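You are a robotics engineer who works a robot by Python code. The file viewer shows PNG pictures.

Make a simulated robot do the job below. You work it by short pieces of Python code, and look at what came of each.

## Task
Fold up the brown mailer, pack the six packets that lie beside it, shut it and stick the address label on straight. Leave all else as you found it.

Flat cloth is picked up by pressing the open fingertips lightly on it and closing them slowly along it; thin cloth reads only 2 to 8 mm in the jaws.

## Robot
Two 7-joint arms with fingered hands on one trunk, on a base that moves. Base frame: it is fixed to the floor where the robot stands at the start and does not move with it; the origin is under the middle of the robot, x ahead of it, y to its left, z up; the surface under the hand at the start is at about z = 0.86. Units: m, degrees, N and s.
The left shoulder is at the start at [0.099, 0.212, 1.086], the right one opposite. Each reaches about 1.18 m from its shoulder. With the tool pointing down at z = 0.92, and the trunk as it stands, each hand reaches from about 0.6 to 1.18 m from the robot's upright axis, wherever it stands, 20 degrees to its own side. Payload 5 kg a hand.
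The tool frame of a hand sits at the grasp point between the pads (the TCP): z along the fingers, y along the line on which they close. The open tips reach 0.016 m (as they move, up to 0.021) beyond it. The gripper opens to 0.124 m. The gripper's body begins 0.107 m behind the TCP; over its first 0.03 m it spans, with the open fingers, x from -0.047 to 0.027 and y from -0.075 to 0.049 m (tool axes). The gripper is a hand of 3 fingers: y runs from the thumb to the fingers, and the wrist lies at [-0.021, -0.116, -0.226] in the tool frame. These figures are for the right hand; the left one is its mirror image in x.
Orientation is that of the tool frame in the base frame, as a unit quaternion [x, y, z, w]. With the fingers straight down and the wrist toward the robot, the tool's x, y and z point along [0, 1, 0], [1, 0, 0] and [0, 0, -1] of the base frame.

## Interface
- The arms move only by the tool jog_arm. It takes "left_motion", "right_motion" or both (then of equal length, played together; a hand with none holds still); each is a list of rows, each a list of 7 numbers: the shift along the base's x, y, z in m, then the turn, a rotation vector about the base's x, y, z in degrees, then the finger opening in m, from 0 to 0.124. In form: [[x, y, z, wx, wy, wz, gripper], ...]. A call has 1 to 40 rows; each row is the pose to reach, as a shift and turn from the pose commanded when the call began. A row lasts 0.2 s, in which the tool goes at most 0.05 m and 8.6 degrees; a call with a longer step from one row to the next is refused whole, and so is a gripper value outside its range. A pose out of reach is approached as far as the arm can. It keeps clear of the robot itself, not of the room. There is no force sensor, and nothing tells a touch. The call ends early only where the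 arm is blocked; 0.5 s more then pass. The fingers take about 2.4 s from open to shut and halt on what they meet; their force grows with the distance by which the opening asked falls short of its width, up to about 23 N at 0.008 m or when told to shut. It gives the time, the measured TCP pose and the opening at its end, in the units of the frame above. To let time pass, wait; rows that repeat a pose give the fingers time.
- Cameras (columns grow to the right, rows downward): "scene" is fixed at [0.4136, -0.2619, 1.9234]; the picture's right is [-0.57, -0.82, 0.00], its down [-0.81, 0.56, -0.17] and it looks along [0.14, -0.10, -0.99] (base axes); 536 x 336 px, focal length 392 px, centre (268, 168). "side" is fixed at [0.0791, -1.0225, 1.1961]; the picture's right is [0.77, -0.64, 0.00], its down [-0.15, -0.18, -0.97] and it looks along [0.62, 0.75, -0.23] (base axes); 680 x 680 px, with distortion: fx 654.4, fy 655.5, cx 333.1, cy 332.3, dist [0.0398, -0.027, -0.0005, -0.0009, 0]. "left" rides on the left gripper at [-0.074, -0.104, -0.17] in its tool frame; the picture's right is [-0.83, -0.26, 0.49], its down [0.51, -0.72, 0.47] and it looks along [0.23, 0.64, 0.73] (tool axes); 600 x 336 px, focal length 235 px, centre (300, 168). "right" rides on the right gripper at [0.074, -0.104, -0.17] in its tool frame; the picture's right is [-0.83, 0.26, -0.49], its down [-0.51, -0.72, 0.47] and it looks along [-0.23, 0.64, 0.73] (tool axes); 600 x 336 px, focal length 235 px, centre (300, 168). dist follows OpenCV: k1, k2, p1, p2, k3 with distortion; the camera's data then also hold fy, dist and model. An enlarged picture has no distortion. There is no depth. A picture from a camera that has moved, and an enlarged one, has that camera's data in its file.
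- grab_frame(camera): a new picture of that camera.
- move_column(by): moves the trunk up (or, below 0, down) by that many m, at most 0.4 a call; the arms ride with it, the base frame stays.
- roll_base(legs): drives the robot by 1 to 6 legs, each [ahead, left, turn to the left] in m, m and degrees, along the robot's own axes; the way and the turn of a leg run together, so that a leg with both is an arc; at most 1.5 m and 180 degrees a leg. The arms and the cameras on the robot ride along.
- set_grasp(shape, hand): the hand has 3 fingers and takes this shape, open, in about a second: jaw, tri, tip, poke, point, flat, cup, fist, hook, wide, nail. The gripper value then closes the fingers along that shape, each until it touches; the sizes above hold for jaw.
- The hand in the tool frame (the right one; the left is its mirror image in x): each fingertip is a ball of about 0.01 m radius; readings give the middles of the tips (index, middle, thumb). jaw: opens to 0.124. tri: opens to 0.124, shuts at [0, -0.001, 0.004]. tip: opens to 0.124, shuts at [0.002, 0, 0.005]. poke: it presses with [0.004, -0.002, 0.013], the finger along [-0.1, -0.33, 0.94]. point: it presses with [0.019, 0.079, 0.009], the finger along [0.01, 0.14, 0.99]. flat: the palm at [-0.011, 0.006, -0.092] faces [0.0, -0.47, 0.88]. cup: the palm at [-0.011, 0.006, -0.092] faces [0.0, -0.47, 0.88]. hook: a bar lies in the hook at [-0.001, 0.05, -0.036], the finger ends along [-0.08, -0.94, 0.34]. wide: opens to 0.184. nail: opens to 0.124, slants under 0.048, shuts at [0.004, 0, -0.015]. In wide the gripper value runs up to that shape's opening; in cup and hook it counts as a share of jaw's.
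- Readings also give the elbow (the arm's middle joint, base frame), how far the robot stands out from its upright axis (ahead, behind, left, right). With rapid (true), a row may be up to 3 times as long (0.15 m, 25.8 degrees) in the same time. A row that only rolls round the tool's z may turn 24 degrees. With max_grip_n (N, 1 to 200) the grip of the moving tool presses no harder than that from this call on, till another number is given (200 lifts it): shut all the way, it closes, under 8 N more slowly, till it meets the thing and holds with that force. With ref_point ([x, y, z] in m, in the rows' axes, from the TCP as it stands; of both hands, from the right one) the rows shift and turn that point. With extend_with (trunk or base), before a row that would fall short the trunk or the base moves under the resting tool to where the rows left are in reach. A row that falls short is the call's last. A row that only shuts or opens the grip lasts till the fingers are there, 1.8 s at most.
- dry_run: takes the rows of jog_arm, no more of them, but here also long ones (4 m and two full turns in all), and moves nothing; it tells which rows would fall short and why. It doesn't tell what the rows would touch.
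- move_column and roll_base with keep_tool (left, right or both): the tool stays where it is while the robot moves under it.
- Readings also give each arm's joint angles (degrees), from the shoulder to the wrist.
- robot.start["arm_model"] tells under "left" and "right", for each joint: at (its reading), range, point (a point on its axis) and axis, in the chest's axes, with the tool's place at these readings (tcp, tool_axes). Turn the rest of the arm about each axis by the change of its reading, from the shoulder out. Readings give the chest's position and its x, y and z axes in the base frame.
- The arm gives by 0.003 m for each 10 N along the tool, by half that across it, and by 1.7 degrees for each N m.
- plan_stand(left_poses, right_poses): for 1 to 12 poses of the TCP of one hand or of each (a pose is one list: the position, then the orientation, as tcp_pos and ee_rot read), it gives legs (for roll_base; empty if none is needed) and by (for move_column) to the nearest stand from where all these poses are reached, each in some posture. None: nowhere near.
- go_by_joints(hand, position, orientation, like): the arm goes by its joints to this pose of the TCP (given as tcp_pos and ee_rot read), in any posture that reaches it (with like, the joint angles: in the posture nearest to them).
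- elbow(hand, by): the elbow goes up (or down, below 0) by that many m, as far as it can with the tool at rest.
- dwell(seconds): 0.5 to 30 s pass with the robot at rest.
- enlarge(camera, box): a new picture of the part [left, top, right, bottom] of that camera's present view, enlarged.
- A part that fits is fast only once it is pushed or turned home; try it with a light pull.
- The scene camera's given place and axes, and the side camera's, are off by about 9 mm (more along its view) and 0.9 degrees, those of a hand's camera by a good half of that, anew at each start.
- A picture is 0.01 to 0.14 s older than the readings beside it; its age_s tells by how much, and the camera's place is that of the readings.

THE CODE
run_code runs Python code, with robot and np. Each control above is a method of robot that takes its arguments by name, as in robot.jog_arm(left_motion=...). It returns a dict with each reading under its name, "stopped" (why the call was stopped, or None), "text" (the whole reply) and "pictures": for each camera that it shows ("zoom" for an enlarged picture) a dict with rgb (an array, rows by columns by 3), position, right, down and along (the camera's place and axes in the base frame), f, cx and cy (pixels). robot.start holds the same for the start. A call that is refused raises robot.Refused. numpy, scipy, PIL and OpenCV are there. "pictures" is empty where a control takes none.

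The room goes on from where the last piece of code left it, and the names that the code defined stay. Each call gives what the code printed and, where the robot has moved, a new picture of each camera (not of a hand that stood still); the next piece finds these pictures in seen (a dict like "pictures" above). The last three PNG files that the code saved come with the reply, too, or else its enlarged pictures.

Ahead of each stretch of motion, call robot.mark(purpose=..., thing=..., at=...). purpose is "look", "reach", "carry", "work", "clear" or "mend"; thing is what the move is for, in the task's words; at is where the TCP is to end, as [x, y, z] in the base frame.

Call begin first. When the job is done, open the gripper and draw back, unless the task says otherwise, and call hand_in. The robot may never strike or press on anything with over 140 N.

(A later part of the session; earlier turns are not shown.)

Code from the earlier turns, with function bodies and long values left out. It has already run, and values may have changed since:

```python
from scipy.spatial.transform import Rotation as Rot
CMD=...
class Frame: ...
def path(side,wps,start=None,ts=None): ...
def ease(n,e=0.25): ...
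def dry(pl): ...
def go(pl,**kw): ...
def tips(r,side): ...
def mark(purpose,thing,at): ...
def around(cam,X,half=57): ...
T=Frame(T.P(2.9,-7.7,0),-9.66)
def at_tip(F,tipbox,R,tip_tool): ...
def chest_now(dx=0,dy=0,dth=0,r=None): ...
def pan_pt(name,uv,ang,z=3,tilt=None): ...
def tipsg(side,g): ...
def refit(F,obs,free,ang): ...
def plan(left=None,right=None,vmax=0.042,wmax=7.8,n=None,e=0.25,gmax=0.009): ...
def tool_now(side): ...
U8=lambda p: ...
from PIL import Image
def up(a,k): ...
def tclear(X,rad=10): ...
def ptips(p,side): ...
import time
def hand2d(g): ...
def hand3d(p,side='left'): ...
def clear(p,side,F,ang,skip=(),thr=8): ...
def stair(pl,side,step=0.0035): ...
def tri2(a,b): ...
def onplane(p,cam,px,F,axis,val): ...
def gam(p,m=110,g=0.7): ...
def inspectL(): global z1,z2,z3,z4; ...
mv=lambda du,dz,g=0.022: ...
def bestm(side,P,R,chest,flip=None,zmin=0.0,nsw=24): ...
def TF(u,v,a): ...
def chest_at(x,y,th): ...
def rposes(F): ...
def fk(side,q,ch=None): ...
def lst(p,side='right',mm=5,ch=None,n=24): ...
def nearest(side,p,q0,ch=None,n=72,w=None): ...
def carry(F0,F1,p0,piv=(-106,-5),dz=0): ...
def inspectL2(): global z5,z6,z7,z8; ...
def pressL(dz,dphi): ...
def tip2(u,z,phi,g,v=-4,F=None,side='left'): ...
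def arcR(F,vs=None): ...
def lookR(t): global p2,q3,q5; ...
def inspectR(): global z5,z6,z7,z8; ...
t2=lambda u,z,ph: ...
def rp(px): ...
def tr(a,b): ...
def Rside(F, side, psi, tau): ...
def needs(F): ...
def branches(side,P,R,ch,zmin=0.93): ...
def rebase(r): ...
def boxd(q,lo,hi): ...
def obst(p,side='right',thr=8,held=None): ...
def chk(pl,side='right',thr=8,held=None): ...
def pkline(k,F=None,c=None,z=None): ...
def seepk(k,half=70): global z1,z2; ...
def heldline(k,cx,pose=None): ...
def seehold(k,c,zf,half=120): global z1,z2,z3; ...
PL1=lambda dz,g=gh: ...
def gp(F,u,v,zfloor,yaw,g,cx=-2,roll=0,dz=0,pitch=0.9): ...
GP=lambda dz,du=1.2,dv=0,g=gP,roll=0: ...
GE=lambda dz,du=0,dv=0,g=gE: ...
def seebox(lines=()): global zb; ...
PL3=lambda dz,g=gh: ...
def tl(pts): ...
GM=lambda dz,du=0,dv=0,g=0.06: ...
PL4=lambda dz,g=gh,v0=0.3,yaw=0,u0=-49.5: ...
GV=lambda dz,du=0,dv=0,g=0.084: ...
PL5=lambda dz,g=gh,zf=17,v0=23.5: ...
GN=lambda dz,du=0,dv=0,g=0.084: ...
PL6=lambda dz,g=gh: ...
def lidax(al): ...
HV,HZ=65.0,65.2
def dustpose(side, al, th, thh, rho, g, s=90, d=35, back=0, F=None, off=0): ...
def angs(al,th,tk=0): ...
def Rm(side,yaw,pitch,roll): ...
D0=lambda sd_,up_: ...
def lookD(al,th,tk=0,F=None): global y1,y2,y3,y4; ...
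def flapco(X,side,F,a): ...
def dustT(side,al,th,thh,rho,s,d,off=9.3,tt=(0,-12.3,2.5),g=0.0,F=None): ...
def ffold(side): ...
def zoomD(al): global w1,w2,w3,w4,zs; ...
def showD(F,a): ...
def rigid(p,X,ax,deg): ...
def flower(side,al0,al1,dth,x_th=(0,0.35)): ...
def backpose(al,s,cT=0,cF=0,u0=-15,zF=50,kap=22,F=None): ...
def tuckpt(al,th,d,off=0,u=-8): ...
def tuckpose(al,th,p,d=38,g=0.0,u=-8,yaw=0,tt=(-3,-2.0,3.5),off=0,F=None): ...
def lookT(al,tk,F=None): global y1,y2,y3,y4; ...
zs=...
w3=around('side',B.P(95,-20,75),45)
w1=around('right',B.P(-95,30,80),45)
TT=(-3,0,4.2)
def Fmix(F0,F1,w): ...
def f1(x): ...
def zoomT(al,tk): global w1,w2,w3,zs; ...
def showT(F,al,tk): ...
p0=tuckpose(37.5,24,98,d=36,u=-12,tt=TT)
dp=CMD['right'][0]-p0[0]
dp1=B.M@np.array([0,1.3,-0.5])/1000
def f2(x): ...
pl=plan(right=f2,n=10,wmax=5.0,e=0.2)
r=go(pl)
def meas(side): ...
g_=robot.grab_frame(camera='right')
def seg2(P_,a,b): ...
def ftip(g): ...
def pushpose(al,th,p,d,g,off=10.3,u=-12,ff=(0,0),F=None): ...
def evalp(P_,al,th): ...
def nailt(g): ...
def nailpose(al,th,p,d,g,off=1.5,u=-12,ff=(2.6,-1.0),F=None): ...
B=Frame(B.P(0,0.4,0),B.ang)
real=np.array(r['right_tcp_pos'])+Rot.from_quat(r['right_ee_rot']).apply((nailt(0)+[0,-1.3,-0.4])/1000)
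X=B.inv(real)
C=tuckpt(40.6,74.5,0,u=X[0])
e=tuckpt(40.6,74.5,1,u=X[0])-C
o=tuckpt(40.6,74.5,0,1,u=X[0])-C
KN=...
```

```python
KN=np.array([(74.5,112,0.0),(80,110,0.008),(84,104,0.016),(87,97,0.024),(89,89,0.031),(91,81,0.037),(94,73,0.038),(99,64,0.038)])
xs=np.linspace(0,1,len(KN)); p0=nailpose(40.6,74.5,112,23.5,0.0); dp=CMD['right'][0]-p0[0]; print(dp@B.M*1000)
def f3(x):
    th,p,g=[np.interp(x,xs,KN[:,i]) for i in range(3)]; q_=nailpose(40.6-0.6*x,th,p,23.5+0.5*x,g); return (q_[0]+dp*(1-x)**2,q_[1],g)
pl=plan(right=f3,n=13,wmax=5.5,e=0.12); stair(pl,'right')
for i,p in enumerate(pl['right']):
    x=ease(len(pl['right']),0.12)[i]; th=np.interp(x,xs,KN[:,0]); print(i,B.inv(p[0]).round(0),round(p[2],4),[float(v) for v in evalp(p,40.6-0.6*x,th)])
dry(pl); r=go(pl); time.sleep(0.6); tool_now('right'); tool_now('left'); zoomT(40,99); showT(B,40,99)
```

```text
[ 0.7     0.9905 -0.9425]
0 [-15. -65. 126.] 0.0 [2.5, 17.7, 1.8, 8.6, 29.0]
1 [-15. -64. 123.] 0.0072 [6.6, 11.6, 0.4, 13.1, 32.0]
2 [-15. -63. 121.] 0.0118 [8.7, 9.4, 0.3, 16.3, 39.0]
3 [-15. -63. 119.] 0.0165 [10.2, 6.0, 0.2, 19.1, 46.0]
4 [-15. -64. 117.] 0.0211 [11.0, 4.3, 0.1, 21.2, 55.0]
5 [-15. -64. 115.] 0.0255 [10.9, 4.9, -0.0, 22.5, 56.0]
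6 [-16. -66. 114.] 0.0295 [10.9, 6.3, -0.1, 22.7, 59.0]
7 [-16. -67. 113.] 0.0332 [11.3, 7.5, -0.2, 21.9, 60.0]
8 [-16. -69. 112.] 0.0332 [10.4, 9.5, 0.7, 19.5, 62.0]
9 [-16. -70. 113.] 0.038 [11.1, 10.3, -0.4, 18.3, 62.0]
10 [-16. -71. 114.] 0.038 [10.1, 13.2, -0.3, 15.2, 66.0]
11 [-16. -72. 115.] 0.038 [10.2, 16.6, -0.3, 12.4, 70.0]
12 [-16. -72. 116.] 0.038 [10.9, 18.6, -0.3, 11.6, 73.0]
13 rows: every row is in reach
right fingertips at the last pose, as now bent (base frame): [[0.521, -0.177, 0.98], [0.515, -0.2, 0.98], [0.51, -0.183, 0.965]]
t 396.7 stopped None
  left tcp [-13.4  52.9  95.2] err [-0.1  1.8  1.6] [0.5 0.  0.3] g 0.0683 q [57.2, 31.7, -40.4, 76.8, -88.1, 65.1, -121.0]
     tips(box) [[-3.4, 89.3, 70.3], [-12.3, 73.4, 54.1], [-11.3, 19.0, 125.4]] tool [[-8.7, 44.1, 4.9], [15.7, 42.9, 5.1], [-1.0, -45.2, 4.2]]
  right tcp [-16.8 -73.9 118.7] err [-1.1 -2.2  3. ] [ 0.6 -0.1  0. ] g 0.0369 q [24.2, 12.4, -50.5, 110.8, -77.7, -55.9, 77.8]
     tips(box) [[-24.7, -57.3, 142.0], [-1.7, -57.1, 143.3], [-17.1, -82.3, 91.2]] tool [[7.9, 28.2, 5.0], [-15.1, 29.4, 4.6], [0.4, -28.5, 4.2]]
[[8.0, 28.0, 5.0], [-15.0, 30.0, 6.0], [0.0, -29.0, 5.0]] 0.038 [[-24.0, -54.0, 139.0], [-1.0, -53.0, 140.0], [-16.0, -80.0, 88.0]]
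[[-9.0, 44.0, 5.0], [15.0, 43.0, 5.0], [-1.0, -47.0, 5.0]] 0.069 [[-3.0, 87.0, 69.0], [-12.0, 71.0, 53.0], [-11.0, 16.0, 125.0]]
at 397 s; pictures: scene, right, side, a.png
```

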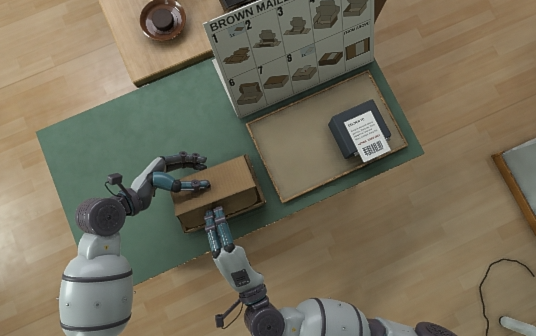

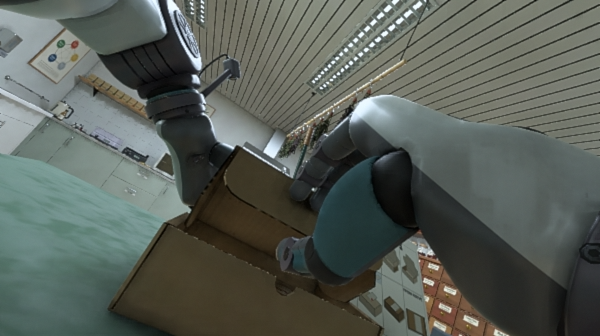

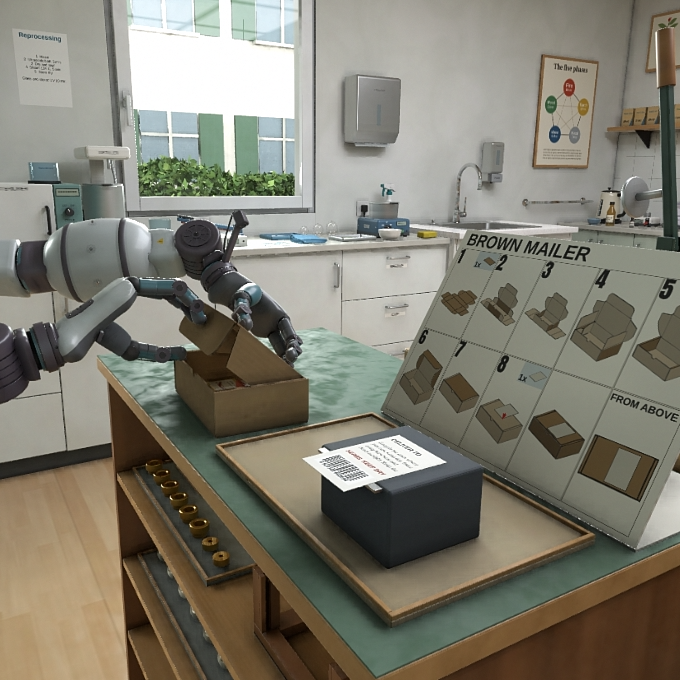

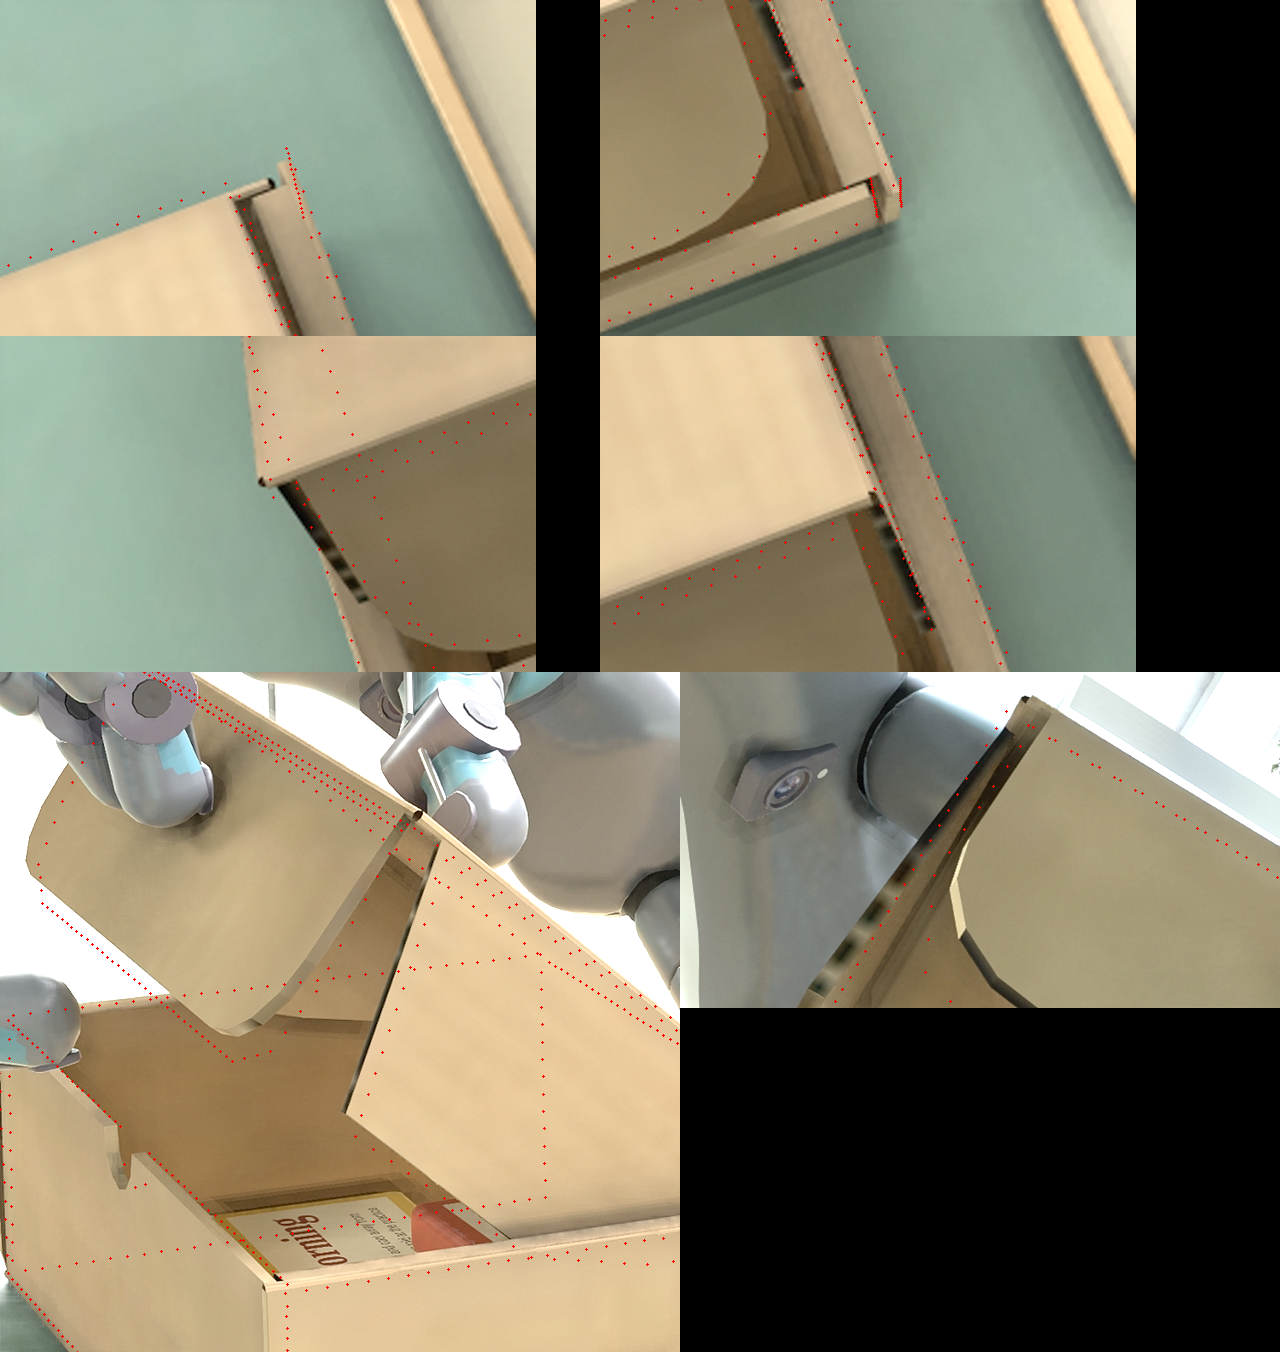

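```python
obs=[('scene',zs[0],'outR',(172.8,68.3),0,(286,161)),('scene',zs[1],'outR',(172.8,-68.3),0,(297,190)),
 ('scene',zs[2],'lid',(-98.3,261.5),1.5,(262,482-336)),('scene',zs[3],'lid',(98.3,261.5),1.5,(272,496-336)),
 ('side',w3,'dustR',(152.2,235.5),0,(346,1111-672)),('side',w3,'lid',(98.3,261.5),1.5,(417,816-672)),('side',w3,'outR',(172.8,-68.3),0,(264,1288-672)),
 ('side',w3,'tuck',(-72,318.3),0,(31,876-672)),('side',w3,'tuck',(72,318.3),0,(216,1029-672)),('right',w1,'tuck',(-72,318.3),0,(966-680,933-672)),('right',w1,'lid',(-98.3,261.5),1.5,(1026-680,699-672))]
Bn,An=refit(B,obs,['lid','tuck','dustR'],angs(42,90,100)); al=180-An['lid']-91.8; print(al)
for k_,uv in (('lid',(0,130.7)),('lid',(0,261.5)),('tuck',(0,318.3))): print(k_,pan_pt(k_,uv,An,1.5).round(1),pan_pt(k_,uv,An,0).round(1))
print(tuckpt(al,An['tuck'],0).round(1),tuckpt(al,An['tuck'],57).round(1),pan_pt('front',(50,-130.7),An,3),pan_pt('front',(50,-130.7),An,0))
print(Bn.inv(tips(r,'left')).round(1).tolist(),Bn.inv(tips(r,'right')).round(1).tolist()); showT(Bn,al,An['tuck'])
```

```text
{'lid': 45.7, 'tuck': 95.0, 'dustR': 88.8} tilt [-2.  -0.8  0.  -0.   0.  -0.8] res [ 0.1  0.4 -1.4  1.4 -2.4 -0.  -1.2  1.5  0.1 -0.2  0.5 -0.4  0.9  0.6  0.4 -2.3 -1.2 -1.8  6.8  8.9 -4.  -1.1]
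at T [397.  127.9   0. ] -3.94
42.54992556007737
lid [[ 0.  65.  65.2]] [[ 0.  66.  66.3]]
lid [[  0.  -31.4 153.6]] [[  0.  -30.3 154.7]]
tuck [[  0.  -66.  108.6]] [[  0.  -67.2 109.5]]
[ -8.  -31.5 153.8] [ -8.  -66.2 108.6] [[ 50.     -63.4999  65.1215]] [[ 50.     -66.4984  65.2157]]
[[-2.8, 90.1, 70.3], [-11.4, 74.1, 54.1], [-9.6, 19.7, 125.4]] [[-21.9, -56.8, 142.0], [1.1, -56.3, 143.3], [-13.9, -81.7, 91.2]]
at 397 s; pictures: a.png
```

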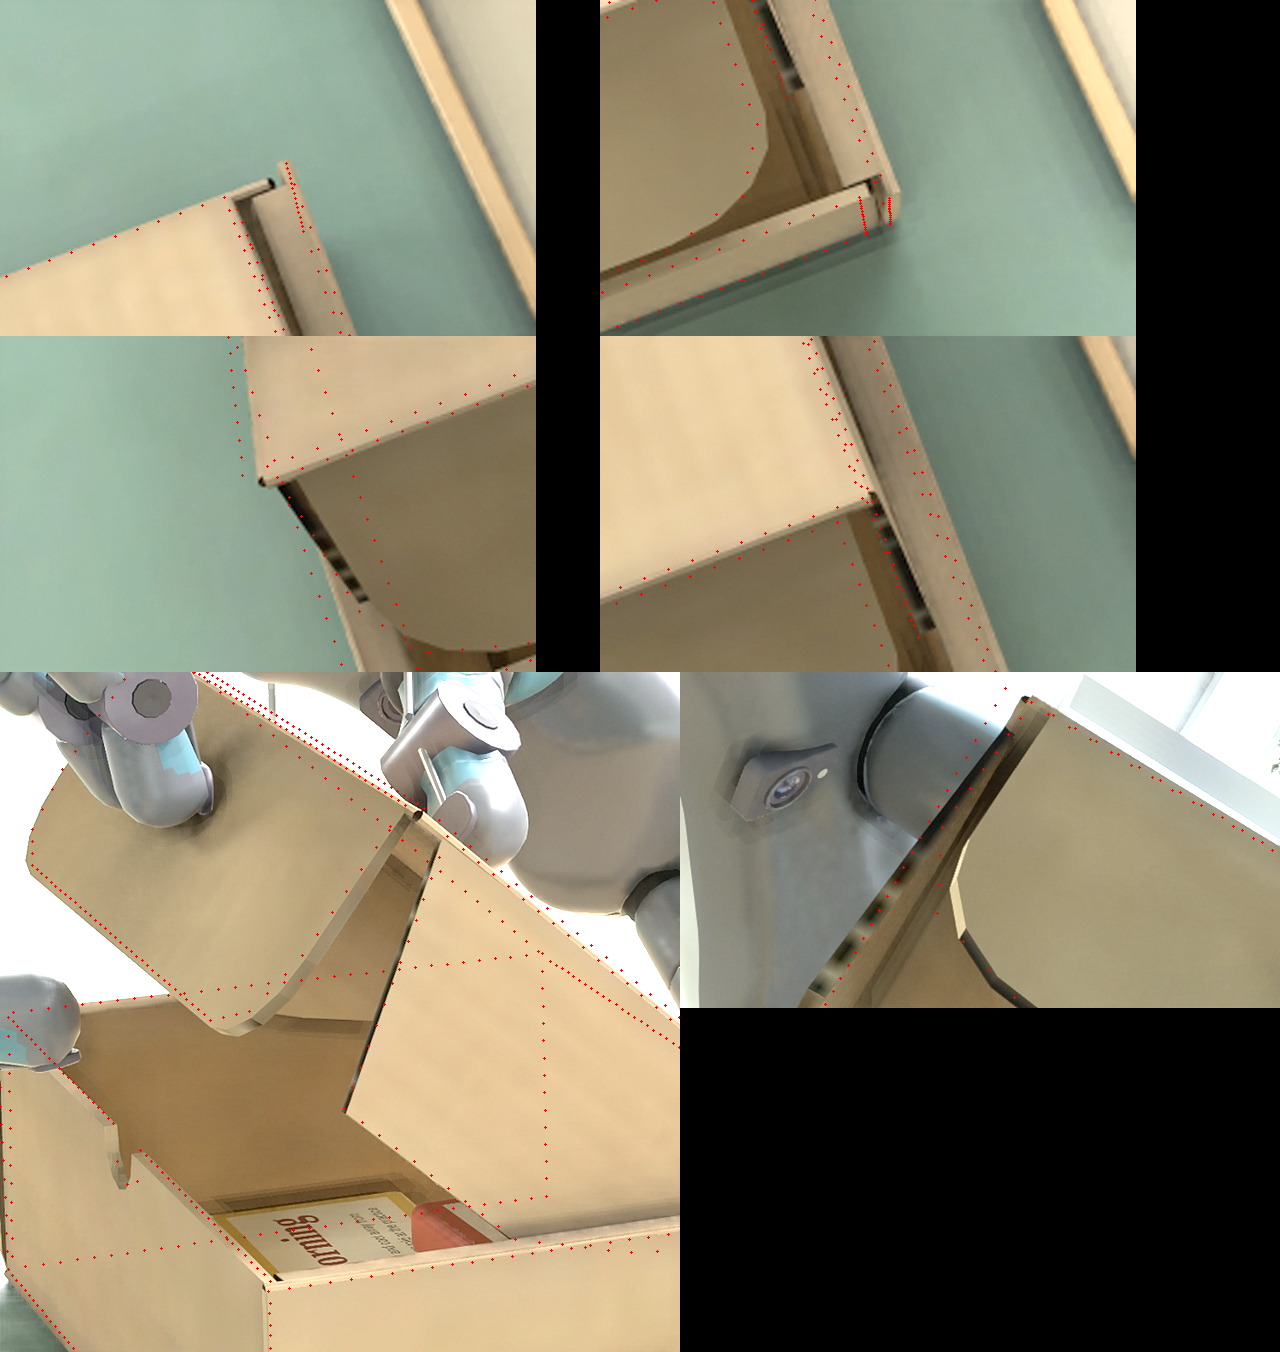

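```python
Bn,An=refit(B,[o for i,o in enumerate(obs) if i!=9],['lid','tuck','dustR'],angs(42,90,100)); al0=180-An['lid']-91.8; th0=An['tuck']; B=Bn
def lpose(Tb,Fb,kap=22,F=None):
    F=F or B; g=0.07; dl=Fb-Tb; dl[0]=0; D=np.linalg.norm(dl)
    for _ in range(8):
        t=tipsg('left',g); a=t[1]-t[2]; g=float(np.clip(g+(D-np.linalg.norm(a))/1000,0,0.124))
    e=dl/D; w=np.array([0,e[2],-e[1]]); z=np.cos(np.radians(kap))*np.array([1.,0,0])+np.sin(np.radians(kap))*w
    R=Rot.align_vectors([F.M@e,F.M@z],[a/np.linalg.norm(a),[0,0,1]],weights=[1000,1])[0]
    return (at_tip(F,Fb,R,t[1]),R,g)
tl=B.inv(ptips(CMD['left'],'left')); Fb0,Tb0=tl[1].copy(),tl[2].copy(); print(tl.round(1)); l0=lpose(Tb0,Fb0); dRl=CMD['left'][1]*l0[1].inv(); print(np.degrees(dRl.magnitude()),(l0[0]-CMD['left'][0])*1000,l0[2],CMD['left'][2])
def rotH(X,da):
    H=np.array([0,HV,HZ]); return H+Rot.from_rotvec([np.radians(da),0,0]).apply(X-H)
def lfix(p,Fb):
    # keep the fingertip in place for the opening really sent
    return (at_tip(B,Fb,p[1],tipsg('left',p[2])[1]),p[1],p[2])
def lhold(da,w=1):
    p=lpose(rotH(Tb0,da),Fb0); R=Rot.from_rotvec(dRl.as_rotvec()*(1-w))*p[1]; return lfix((p[0],R,p[2]),Fb0)
Xn=B.inv(CMD['right'][0]+CMD['right'][1].apply(nailt(0.038)/1000)); print(al0,th0,Xn,tuckpt(al0,th0,24,1.5,Xn[0]))
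dN=Xn-tuckpt(al0,th0,24,1.5,Xn[0])
def rpush(al,th,p,extra=0,g=0.038):
    R=B.R(0,p); es,n=lidax(al); X=tuckpt(al,th,24,1.5,Xn[0])+Rot.from_rotvec([np.radians(al0-al),0,0]).apply(dN)-es*extra
    return (at_tip(B,X,R,nailt(g)),R,g)
AL1=29.5
pl=plan(left=lambda x:lhold((al0-AL1+0.8)*x,x),right=lambda x:rpush(al0+(AL1-al0)*x,th0+(108.5-th0)*x,64-6*x,0.6*x),n=9,e=0.25)
print([round(p[2],4) for p in pl['left']])
for da in (0,13,25,35,43): print(da,lhold(da)[2],B.inv(ptips(lhold(da),'left')).round(0).tolist(),clear(lhold(da),'left',B,angs(al0-da,90,100),thr=6))
```

```text
{'lid': 45.7, 'tuck': 96.5, 'dustR': 90.8} tilt [-0.4 -1.8  0.  -0.   0.  -0.4] res [ 1.1  0.   0.7  0.6 -0.1  1.   0.6  1.   0.  -0.   0.9  0.1  1.6  1.2  0.5 -0.9  0.3 -0.4 -2.2 -0.5]
at T [398.5 126.9   0. ] -3.46
[[ -3.1  88.9  67.6]
 [-12.1  74.6  51. ]
 [-11.7  18.7 123.4]]
0.36469311500889623 [0.0399 0.1333 0.    ] 0.06913029074029493 0.06913097365190463
42.51696960850656 96.45820953028075 [-11.3115 -44.6908 128.6057] [-11.3115 -46.8965 135.2119]
[0.0691, 0.0691, 0.069, 0.0689, 0.0689, 0.0688, 0.0686, 0.0685, 0.0685]
0 0.06913029074029493 [[-3.0, 89.0, 68.0], [-12.0, 75.0, 51.0], [-12.0, 19.0, 123.0]] ['md-back -2', 'th-lid 1']
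13 0.06853548017788666 [[-3.0, 86.0, 70.0], [-12.0, 75.0, 51.0], [-12.0, 7.0, 111.0]] ['md-back -2', 'th-lid 1']
25 0.06737178964618559 [[-3.0, 82.0, 72.0], [-12.0, 75.0, 51.0], [-12.0, -2.0, 98.0]] ['md-back -2', 'th-lid 1']
35 0.06597245141746634 [[-3.0, 79.0, 72.0], [-12.0, 75.0, 51.0], [-12.0, -6.0, 86.0]] ['md-back -2', 'th-lid 1']
43 0.06458919270870878 [[-3.0, 76.0, 73.0], [-12.0, 75.0, 51.0], [-12.0, -9.0, 76.0]] ['md-back -2', 'th-lid 1']
at 397 s; pictures: none, as the robot has not moved
```

```python
gL=CMD['left'][2]
pl['left']=[lfix((p[0],p[1],gL),Fb0) for p in pl['left']]
for p in pl['right']: print(B.inv(p[0]).round(1),end=' ')
dry(pl); mark('work','lid and tuck flap of the mailer',pl['right'][-1][0]); r=go(pl); time.sleep(0.6); tool_now('right'); tool_now('left'); zoomT(29.5,108); showT(B,29.5,108)
```

```text
[-15.  -70.7 114.1] [-15.  -71.9 111.1] [-15.  -73.1 107.8] [-15.  -74.2 104.4] [-15.  -75.2 101.1] [-15.  -76.   97.8] [-15.  -76.7  94.5] [-15.  -77.2  91.6] [-15.  -77.4  90. ] 9 rows: every row is in reach
left fingertips at the last pose, as now bent (base frame): [[0.659, -0.231, 0.93], [0.649, -0.219, 0.91], [0.582, -0.204, 0.97]]
right fingertips at the last pose, as now bent (base frame): [[0.524, -0.178, 0.969], [0.52, -0.2, 0.97], [0.492, -0.179, 0.922]]
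t 399.0 stopped None
  left tcp [-13.1  45.3  92.5] err [0.3 0.5 4. ] [ 0.3 -0.3  0.4] g 0.0701 q [53.2, 33.0, -38.4, 81.4, -89.6, 57.9, -128.5]
     tips(box) [[-3.2, 85.8, 75.1], [-11.4, 75.2, 54.7], [-11.0, 6.2, 114.8]] tool [[-8.7, 44.1, 4.9], [15.7, 45.3, 5.5], [-0.3, -44.8, 4.5]]
  right tcp [-15.9 -79.6  92.3] err [-0.9 -2.2  2.3] [0.5 0.1 0.5] g 0.0372 q [22.6, 11.7, -49.6, 111.5, -71.4, -56.1, 73.3]
     tips(box) [[-24.6, -61.5, 112.8], [-2.0, -60.2, 115.1], [-15.8, -92.1, 64.6]] tool [[8.6, 27.0, 4.8], [-14.1, 29.5, 4.5], [0.0, -30.1, 3.8]]
[[9.0, 27.0, 6.0], [-14.0, 30.0, 5.0], [1.0, -29.0, 5.0]] 0.038 [[-24.0, -58.0, 110.0], [-1.0, -58.0, 113.0], [-16.0, -89.0, 63.0]]
[[-10.0, 44.0, 6.0], [16.0, 45.0, 5.0], [-1.0, -45.0, 5.0]] 0.069 [[-2.0, 86.0, 72.0], [-12.0, 74.0, 51.0], [-11.0, 5.0, 112.0]]
at 399 s; pictures: scene, right, left, side, a.png
```

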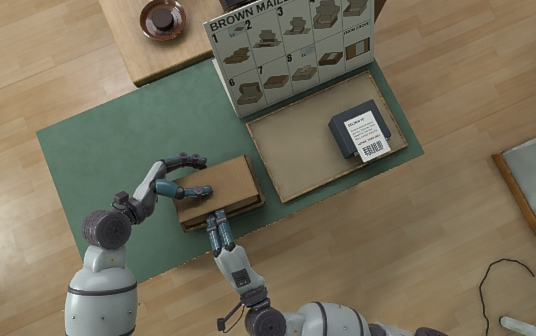

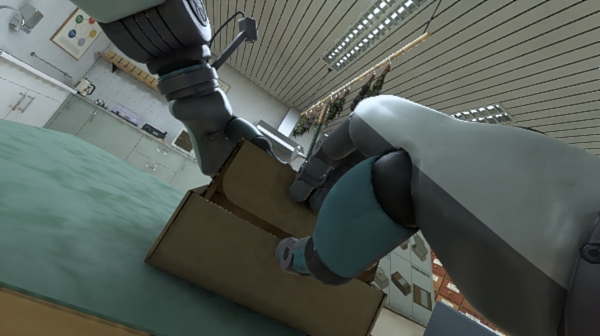

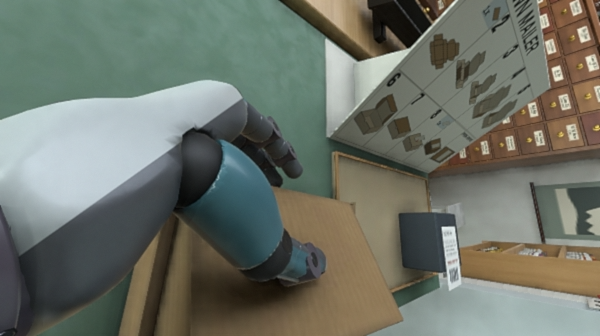

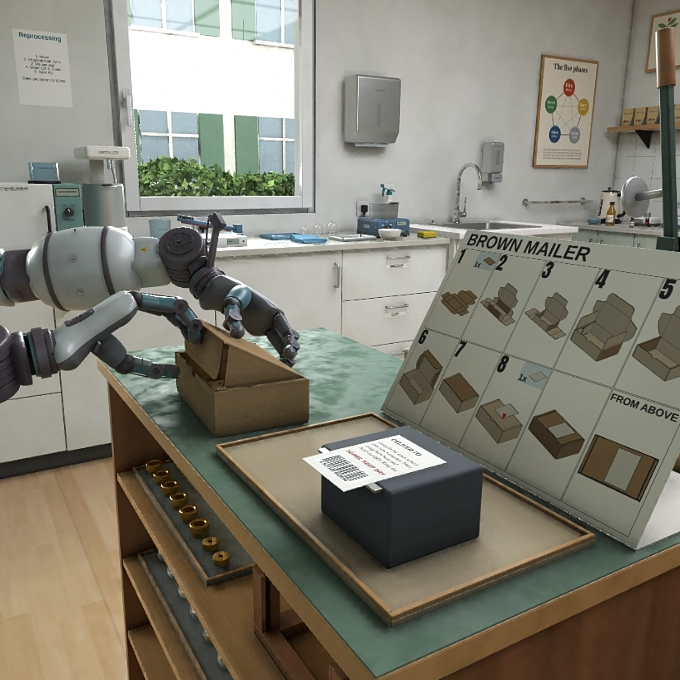

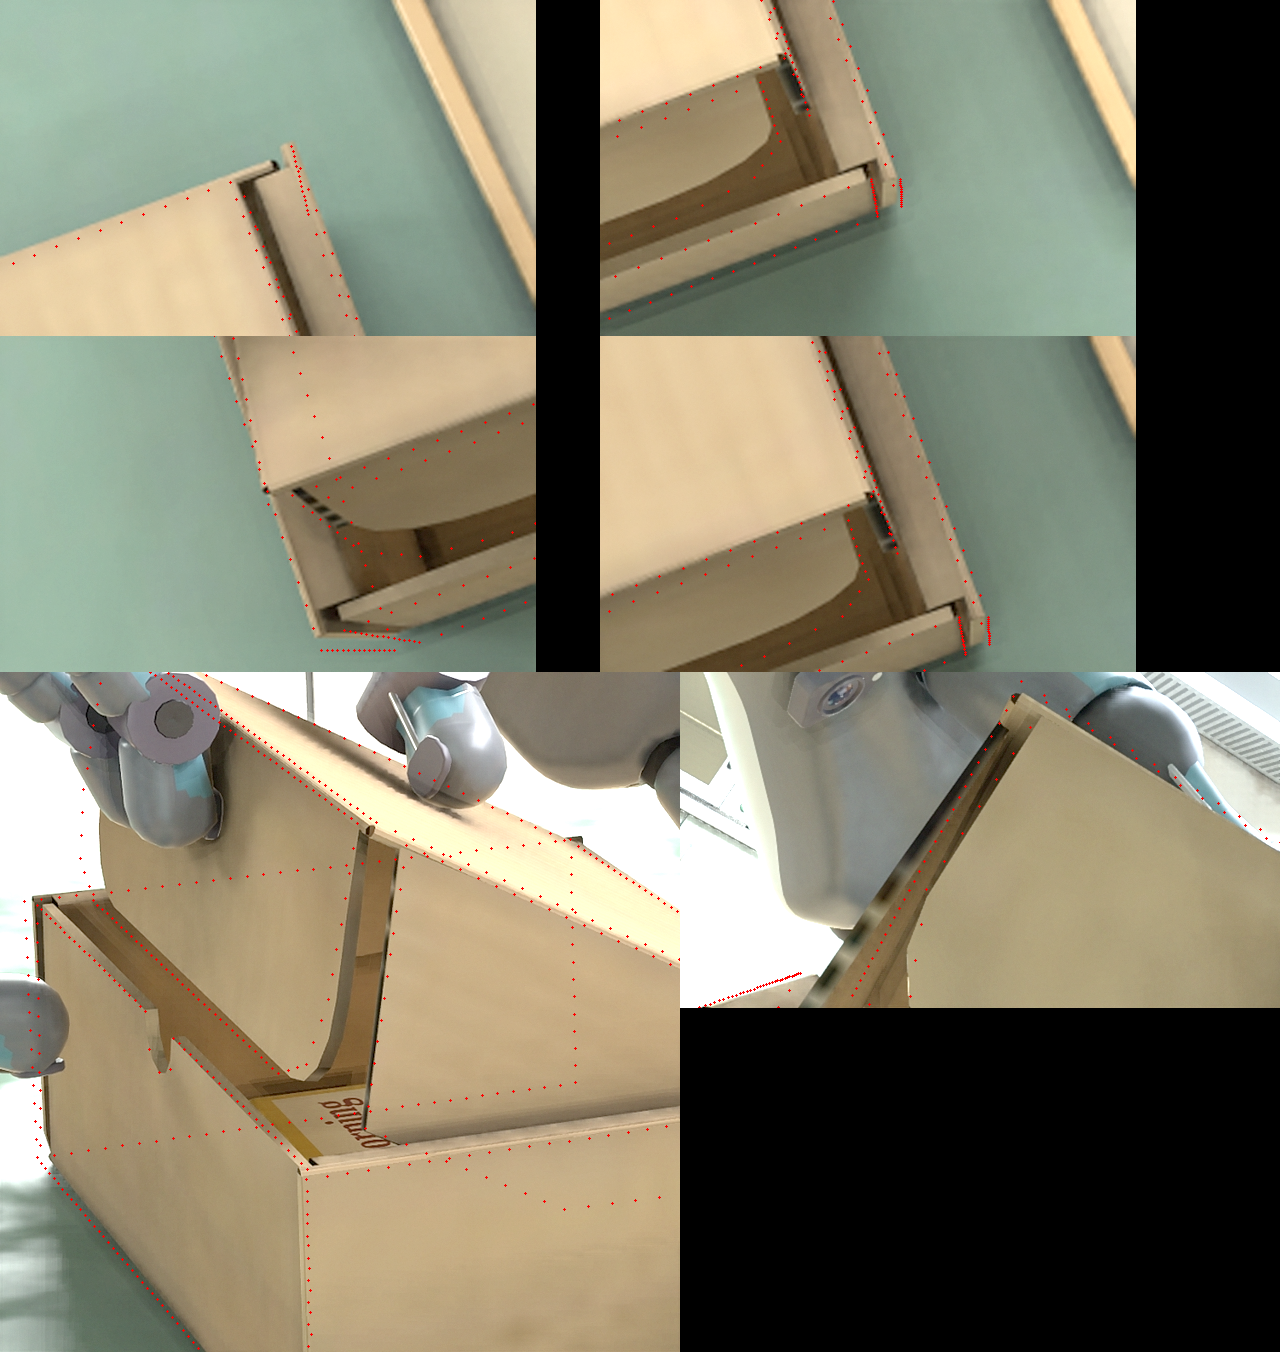

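```python
da0=al0-AL1+0.8; DA1=43.5
def lthumb(da,w):
    # opening stays; first the fingertip keeps its place, later the thumb's point leads and the finger comes off the wall
    p=lhold(da); a=lfix((p[0],p[1],gL),Fb0); b=at_tip(B,rotH(Tb0,da),p[1],tipsg('left',gL)[2]); return (a[0]*(1-w)+b*w,p[1],gL)
def fL(x): return lthumb(da0+(DA1-da0)*x,min(1,x/0.5))
XR=0.33
def fR1(x):
    al=AL1-(DA1-da0)*x; return rpush(al,np.interp(al,[19.5,24,29.5],[102,107,108.5]),58,0.6)
pa=fR1(XR); fR2=path('right',[(pa[0]+B.M@np.array([0,-0.014,-0.002]),pa[1],0.038),(pa[0]+B.M@np.array([0.015,-0.032,0.022]),pa[1],0.038)],start=pa,ts=[1,2.6])
pl=plan(left=fL,right=lambda x:fR1(x) if x<XR else fR2((x-XR)/(1-XR)),n=17,e=0.15)
for i,(a,b) in enumerate(zip(pl['left'],pl['right'])): print(i,B.inv(ptips(a,'left'))[1:].round(0).tolist(),B.inv(ptips(b,'right'))[1:].round(0).tolist(),[c for c in clear(b,'right',B,angs(20,90,105),thr=25) if 'table' in c or 'front' in c])
dry(pl); mark('work','lid of the mailer',pl['left'][-1][0]); r=go(pl); time.sleep(0.6); tool_now('left'); zoomT(1,90); showT(B,0,90)
```

```text
0 [[-12.0, 75.0, 51.0], [-12.0, 5.0, 110.0]] [[-0.0, -59.0, 110.0], [-15.0, -92.0, 61.0]] ['nail-front 11']
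1 [[-12.0, 75.0, 51.0], [-12.0, 4.0, 108.0]] [[-0.0, -60.0, 107.0], [-15.0, -93.0, 58.0]] ['nail-front 12']
2 [[-12.0, 75.0, 51.0], [-12.0, 2.0, 106.0]] [[-0.0, -61.0, 103.0], [-15.0, -94.0, 54.0]] ['nail-front 13']
3 [[-12.0, 75.0, 51.0], [-12.0, 1.0, 104.0]] [[-0.0, -62.0, 99.0], [-15.0, -95.0, 50.0]] ['nail-front 14']
4 [[-12.0, 75.0, 51.0], [-12.0, -0.0, 102.0]] [[-0.0, -64.0, 95.0], [-15.0, -97.0, 47.0]] ['nail-front 15']
5 [[-12.0, 76.0, 51.0], [-12.0, -1.0, 100.0]] [[-0.0, -66.0, 92.0], [-15.0, -98.0, 43.0]] ['nail-front 15']
6 [[-12.0, 76.0, 50.0], [-12.0, -2.0, 98.0]] [[-0.0, -69.0, 91.0], [-15.0, -102.0, 42.0]] ['nail-front 13']
7 [[-12.0, 76.0, 50.0], [-12.0, -3.0, 95.0]] [[-0.0, -73.0, 90.0], [-15.0, -106.0, 41.0]] ['nail-front 12']
8 [[-12.0, 77.0, 50.0], [-12.0, -4.0, 93.0]] [[-0.0, -76.0, 90.0], [-15.0, -109.0, 41.0]] ['nail-front 12']
9 [[-12.0, 77.0, 50.0], [-12.0, -5.0, 91.0]] [[-0.0, -80.0, 90.0], [-15.0, -112.0, 41.0]] ['nail-front 13']
10 [[-12.0, 77.0, 50.0], [-12.0, -6.0, 88.0]] [[1.0, -83.0, 91.0], [-14.0, -115.0, 42.0]] ['nail-front 16']
11 [[-12.0, 78.0, 50.0], [-12.0, -6.0, 86.0]] [[2.0, -86.0, 93.0], [-13.0, -118.0, 44.0]] ['nail-front 19']
12 [[-12.0, 78.0, 50.0], [-12.0, -7.0, 84.0]] [[4.0, -89.0, 96.0], [-11.0, -121.0, 48.0]] ['nail-front 24']
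13 [[-12.0, 78.0, 50.0], [-12.0, -8.0, 81.0]] [[7.0, -91.0, 101.0], [-8.0, -124.0, 52.0]] []
14 [[-12.0, 79.0, 50.0], [-12.0, -8.0, 79.0]] [[10.0, -94.0, 106.0], [-5.0, -127.0, 58.0]] []
15 [[-12.0, 79.0, 50.0], [-12.0, -8.0, 77.0]] [[13.0, -96.0, 111.0], [-2.0, -129.0, 62.0]] []
16 [[-12.0, 79.0, 50.0], [-12.0, -9.0, 76.0]] [[15.0, -97.0, 114.0], [-0.0, -130.0, 65.0]] []
17 rows: every row is in reach
left fingertips at the last pose, as now bent (base frame): [[0.654, -0.23, 0.932], [0.655, -0.221, 0.909], [0.569, -0.201, 0.934]]
right fingertips at the last pose, as now bent (base frame): [[0.483, -0.183, 0.971], [0.477, -0.206, 0.973], [0.45, -0.184, 0.923]]
t 402.9 stopped None
  left tcp [-12.4  37.4  74.5] err [0.5 1.  2.7] [-0.2 -0.3 -0.1] g 0.0687 q [43.5, 31.9, -31.9, 86.0, -88.6, 43.9, -153.1]
     tips(box) [[-2.1, 81.5, 75.5], [-10.8, 78.4, 52.7], [-10.7, -7.4, 78.6]] tool [[-8.7, 44.1, 4.9], [15.9, 43.3, 5.3], [-0.3, -44.8, 4.5]]
  right tcp [  -0.5 -115.7   92.1] err [-0.5  0.7 -0.1] [-0.1  0.2 -0. ] g 0.038 q [18.9, 13.6, -50.2, 116.2, -72.5, -57.8, 72.5]
     tips(box) [[-9.8, -96.0, 113.9], [13.7, -96.2, 114.6], [-0.1, -128.3, 64.8]] tool [[9.4, 28.9, 5.1], [-14.1, 29.5, 4.5], [-0.5, -29.8, 3.8]]
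[[-10.0, 44.0, 5.0], [15.0, 44.0, 5.0], [-0.0, -45.0, 5.0]] 0.069 [[-2.0, 81.0, 74.0], [-12.0, 78.0, 51.0], [-11.0, -9.0, 76.0]]
at 403 s; pictures: scene, right, left, side, a.png
```

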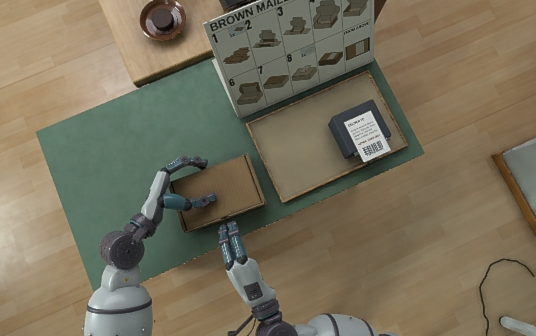

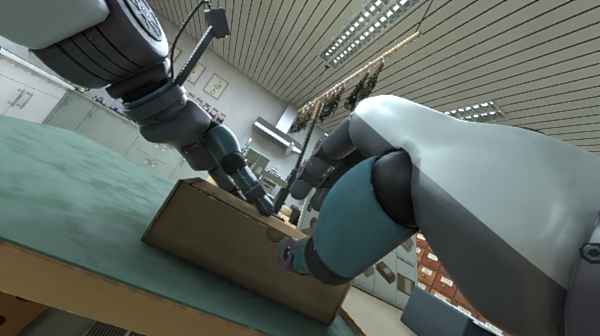

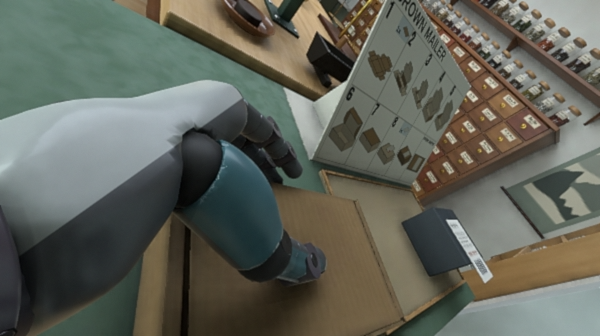

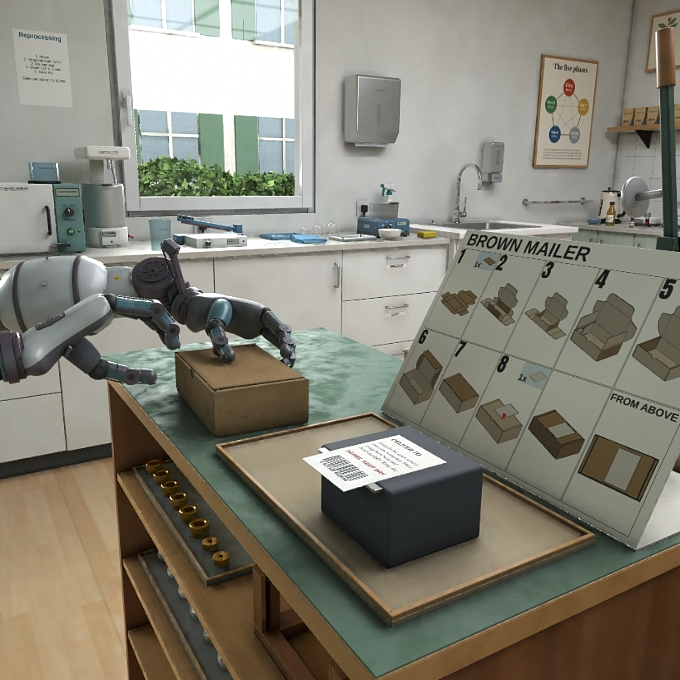

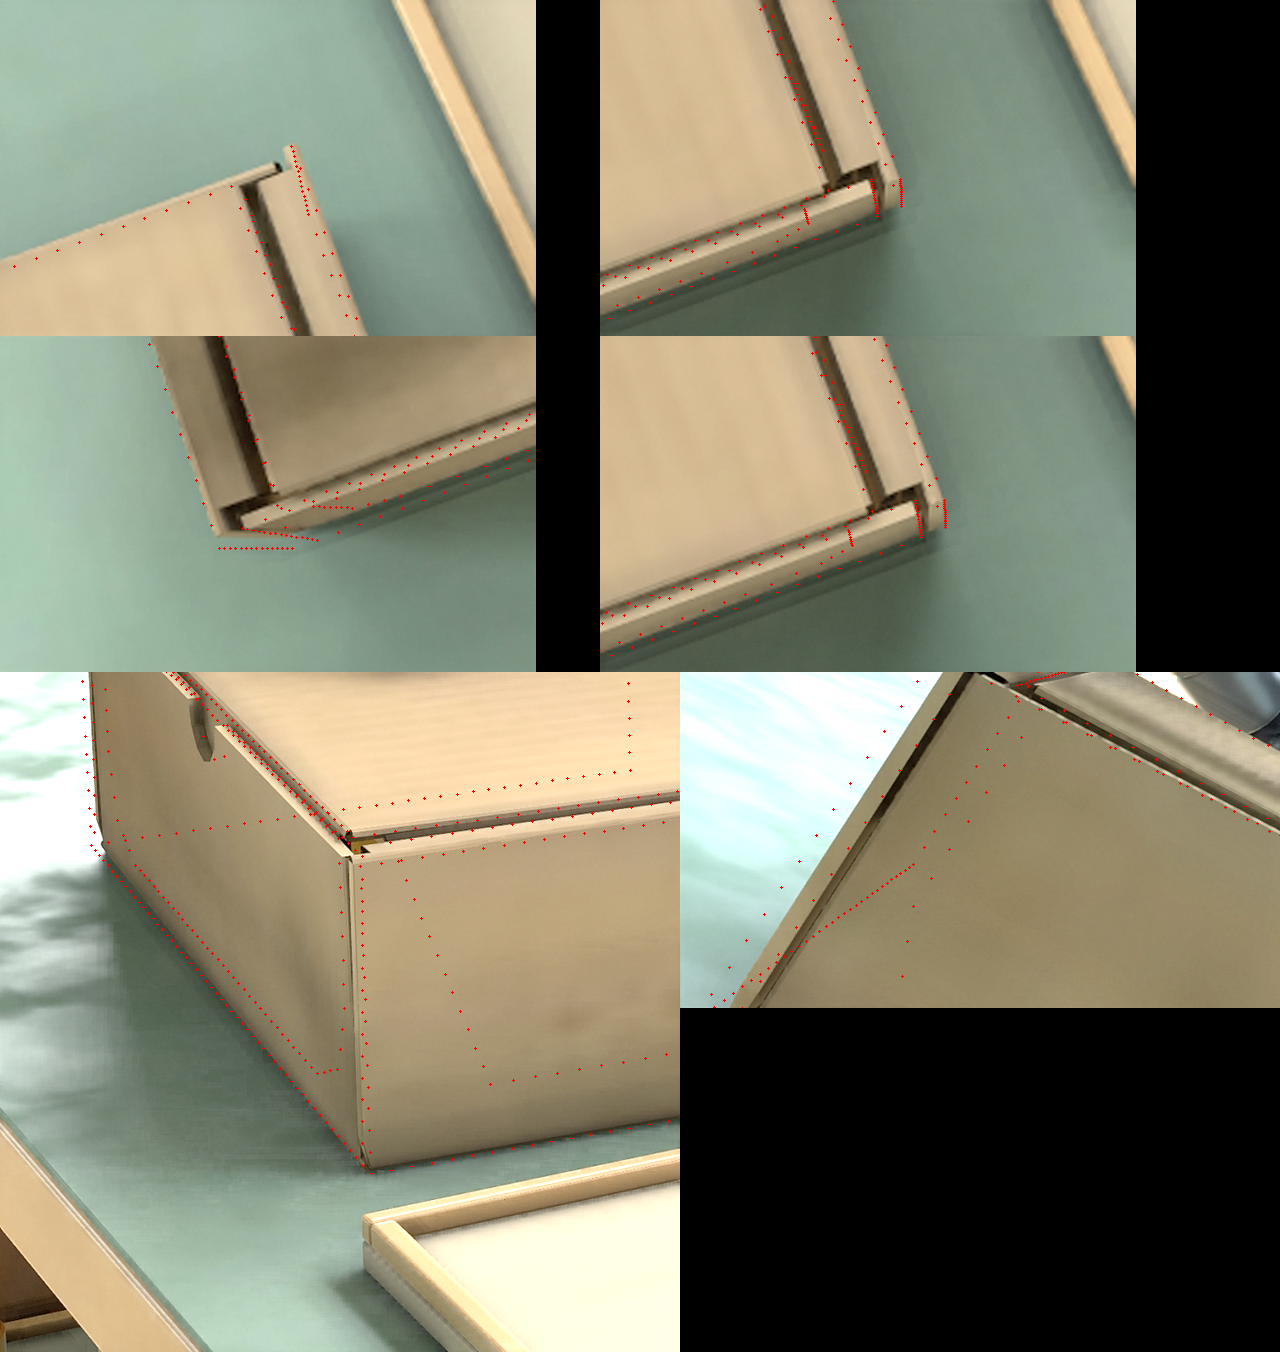

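```python
l1=around('side',T.P(810,85,80),75); l2=around('scene',T.P(810,105,83),62); l3=around('side',T.P(800,50,80),35)
c1=robot.enlarge(camera='side',box=[460,360,680,540])['pictures']['zoom']
o=np.zeros((1360,1360,3),np.uint8)
for i,x in enumerate((U8(l1),U8(l3),up(U8(l2),1.26),U8(c1))): o[(i//2)*680:(i//2)*680+x.shape[0],(i%2)*680:(i%2)*680+x.shape[1]]=x[:680,:680]
Image.fromarray(o).save('a.png')
```

```text
at 403 s; pictures: a.png
```

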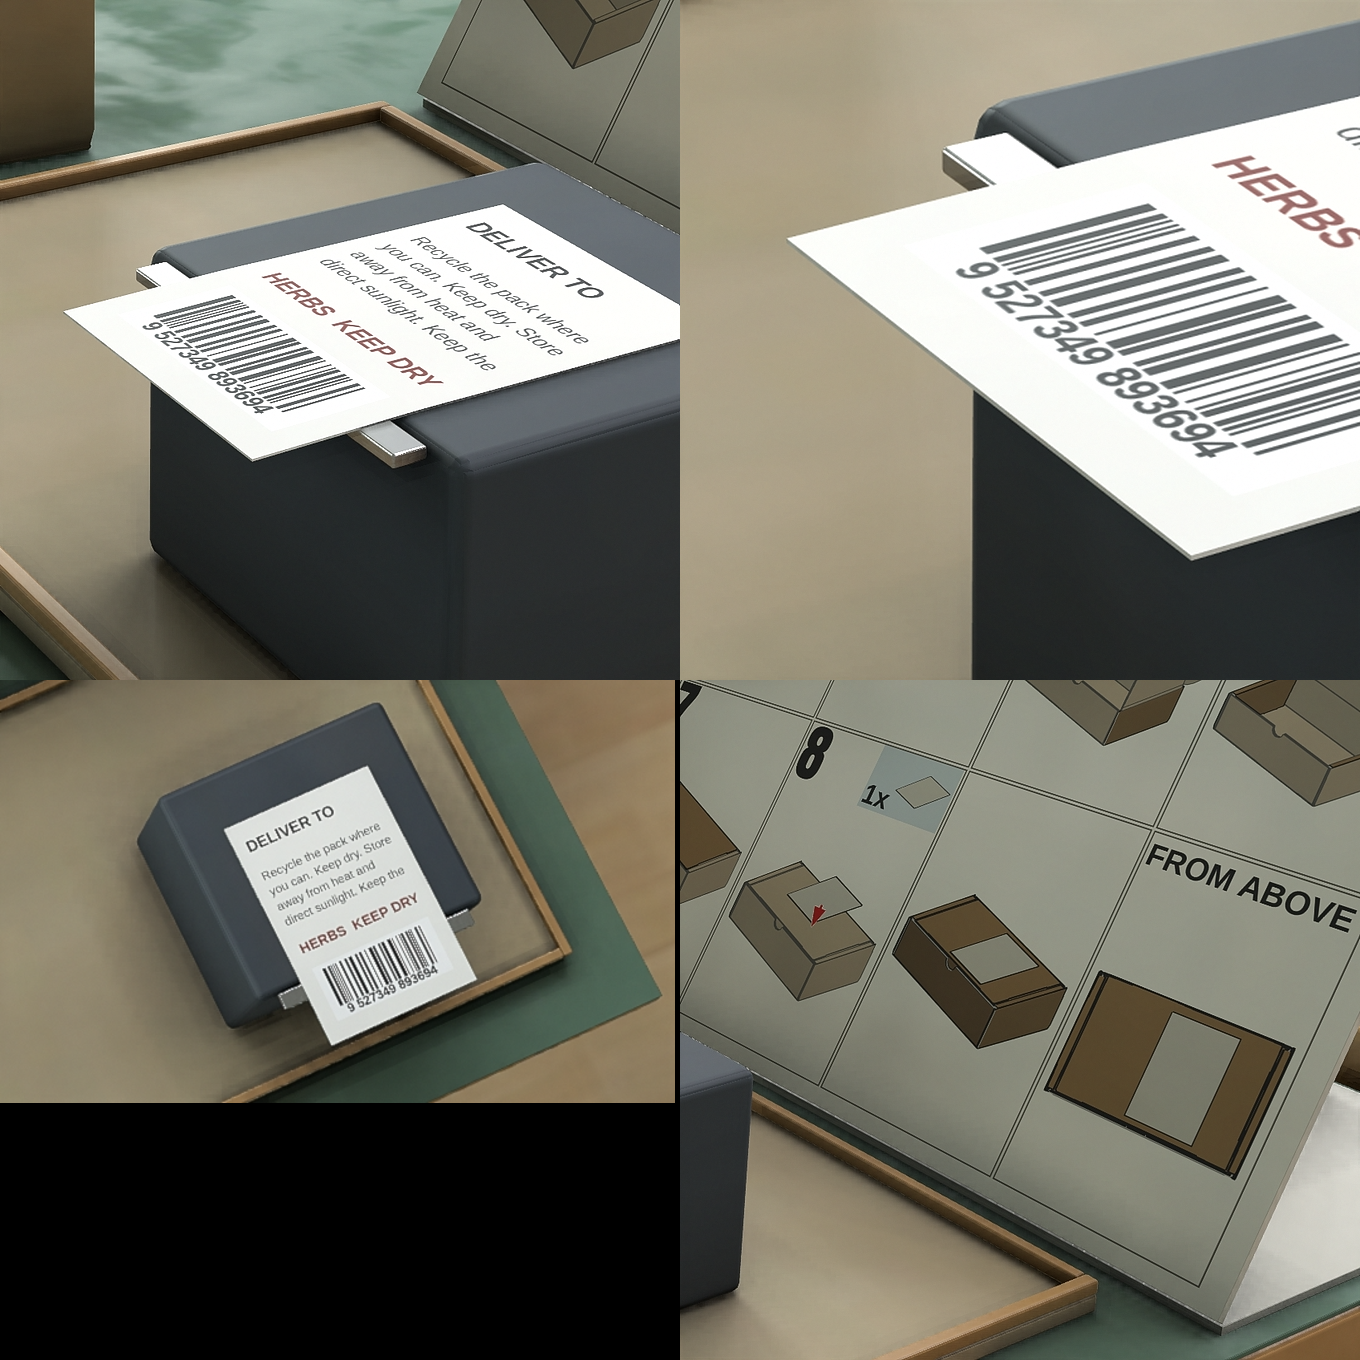

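```python
c2=robot.enlarge(camera='side',box=[568,438,678,548])['pictures']['zoom']; Image.fromarray(up(gam(c2,190),1.6)).save('b.png')
k=1.26
for nm,px in (('NL',(331,1046)),('NR',(476,981)),('FL',(225,828)),('FR',(368,767))): print(nm,onplane(l2,'scene',(px[0]/k,(px[1]-680)/k),T,2,83.0))
for nm,ps,pc in (('NL',(63,312),(331,1046)),('NR',(251,460),(476,981)),('FL',(503,205),(225,828))): print(nm,T.inv(tri2(('side',l1,ps),('scene',l2,(pc[0]/k,(pc[1]-680)/k)))).round(1),onplane(l1,'side',ps,T,2,83.0))
print('bar',onplane(l1,'side',(393,458),T,2,82.3),onplane(l1,'side',(136,269),T,2,82.3))
for p in (70,80,88): print(p,branches('right',T.P(810,46,83),T.R(0,p),chest_now(),zmin=0.7))
```

```text
NL [771.9  41.3  83. ]
NR [848.1  41.2  83. ]
FL [773.  156.5  83. ]
FR [848.8 155.6  83. ]
NL [771.8  40.5  81.9] [773.9  38.4  83. ]
NR [848.1  40.5  81.9] [849.9  38.4  83. ]
FL [772.3 155.4  83.1] [772.1 154.1  83. ]
bar [861.4  63.1  82.3] [760.7  63.4  82.3]
70 32 [68, 69, -107, 111, -72, -79, 138] z1.21 | 32 [68, 69, -107, 111, 108, 79, -42] z1.21
80 31 [39, 65, -73, 105, -88, -76, 140] z1.13 | 39 [24, 62, -53, 105, 86, 68, -40] z1.09
88 28 [36, 61, -70, 99, -95, -81, 144] z1.10 | 44 [15, 53, -38, 99, 71, 66, -33] z1.03
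at 403 s; pictures: b.png
```

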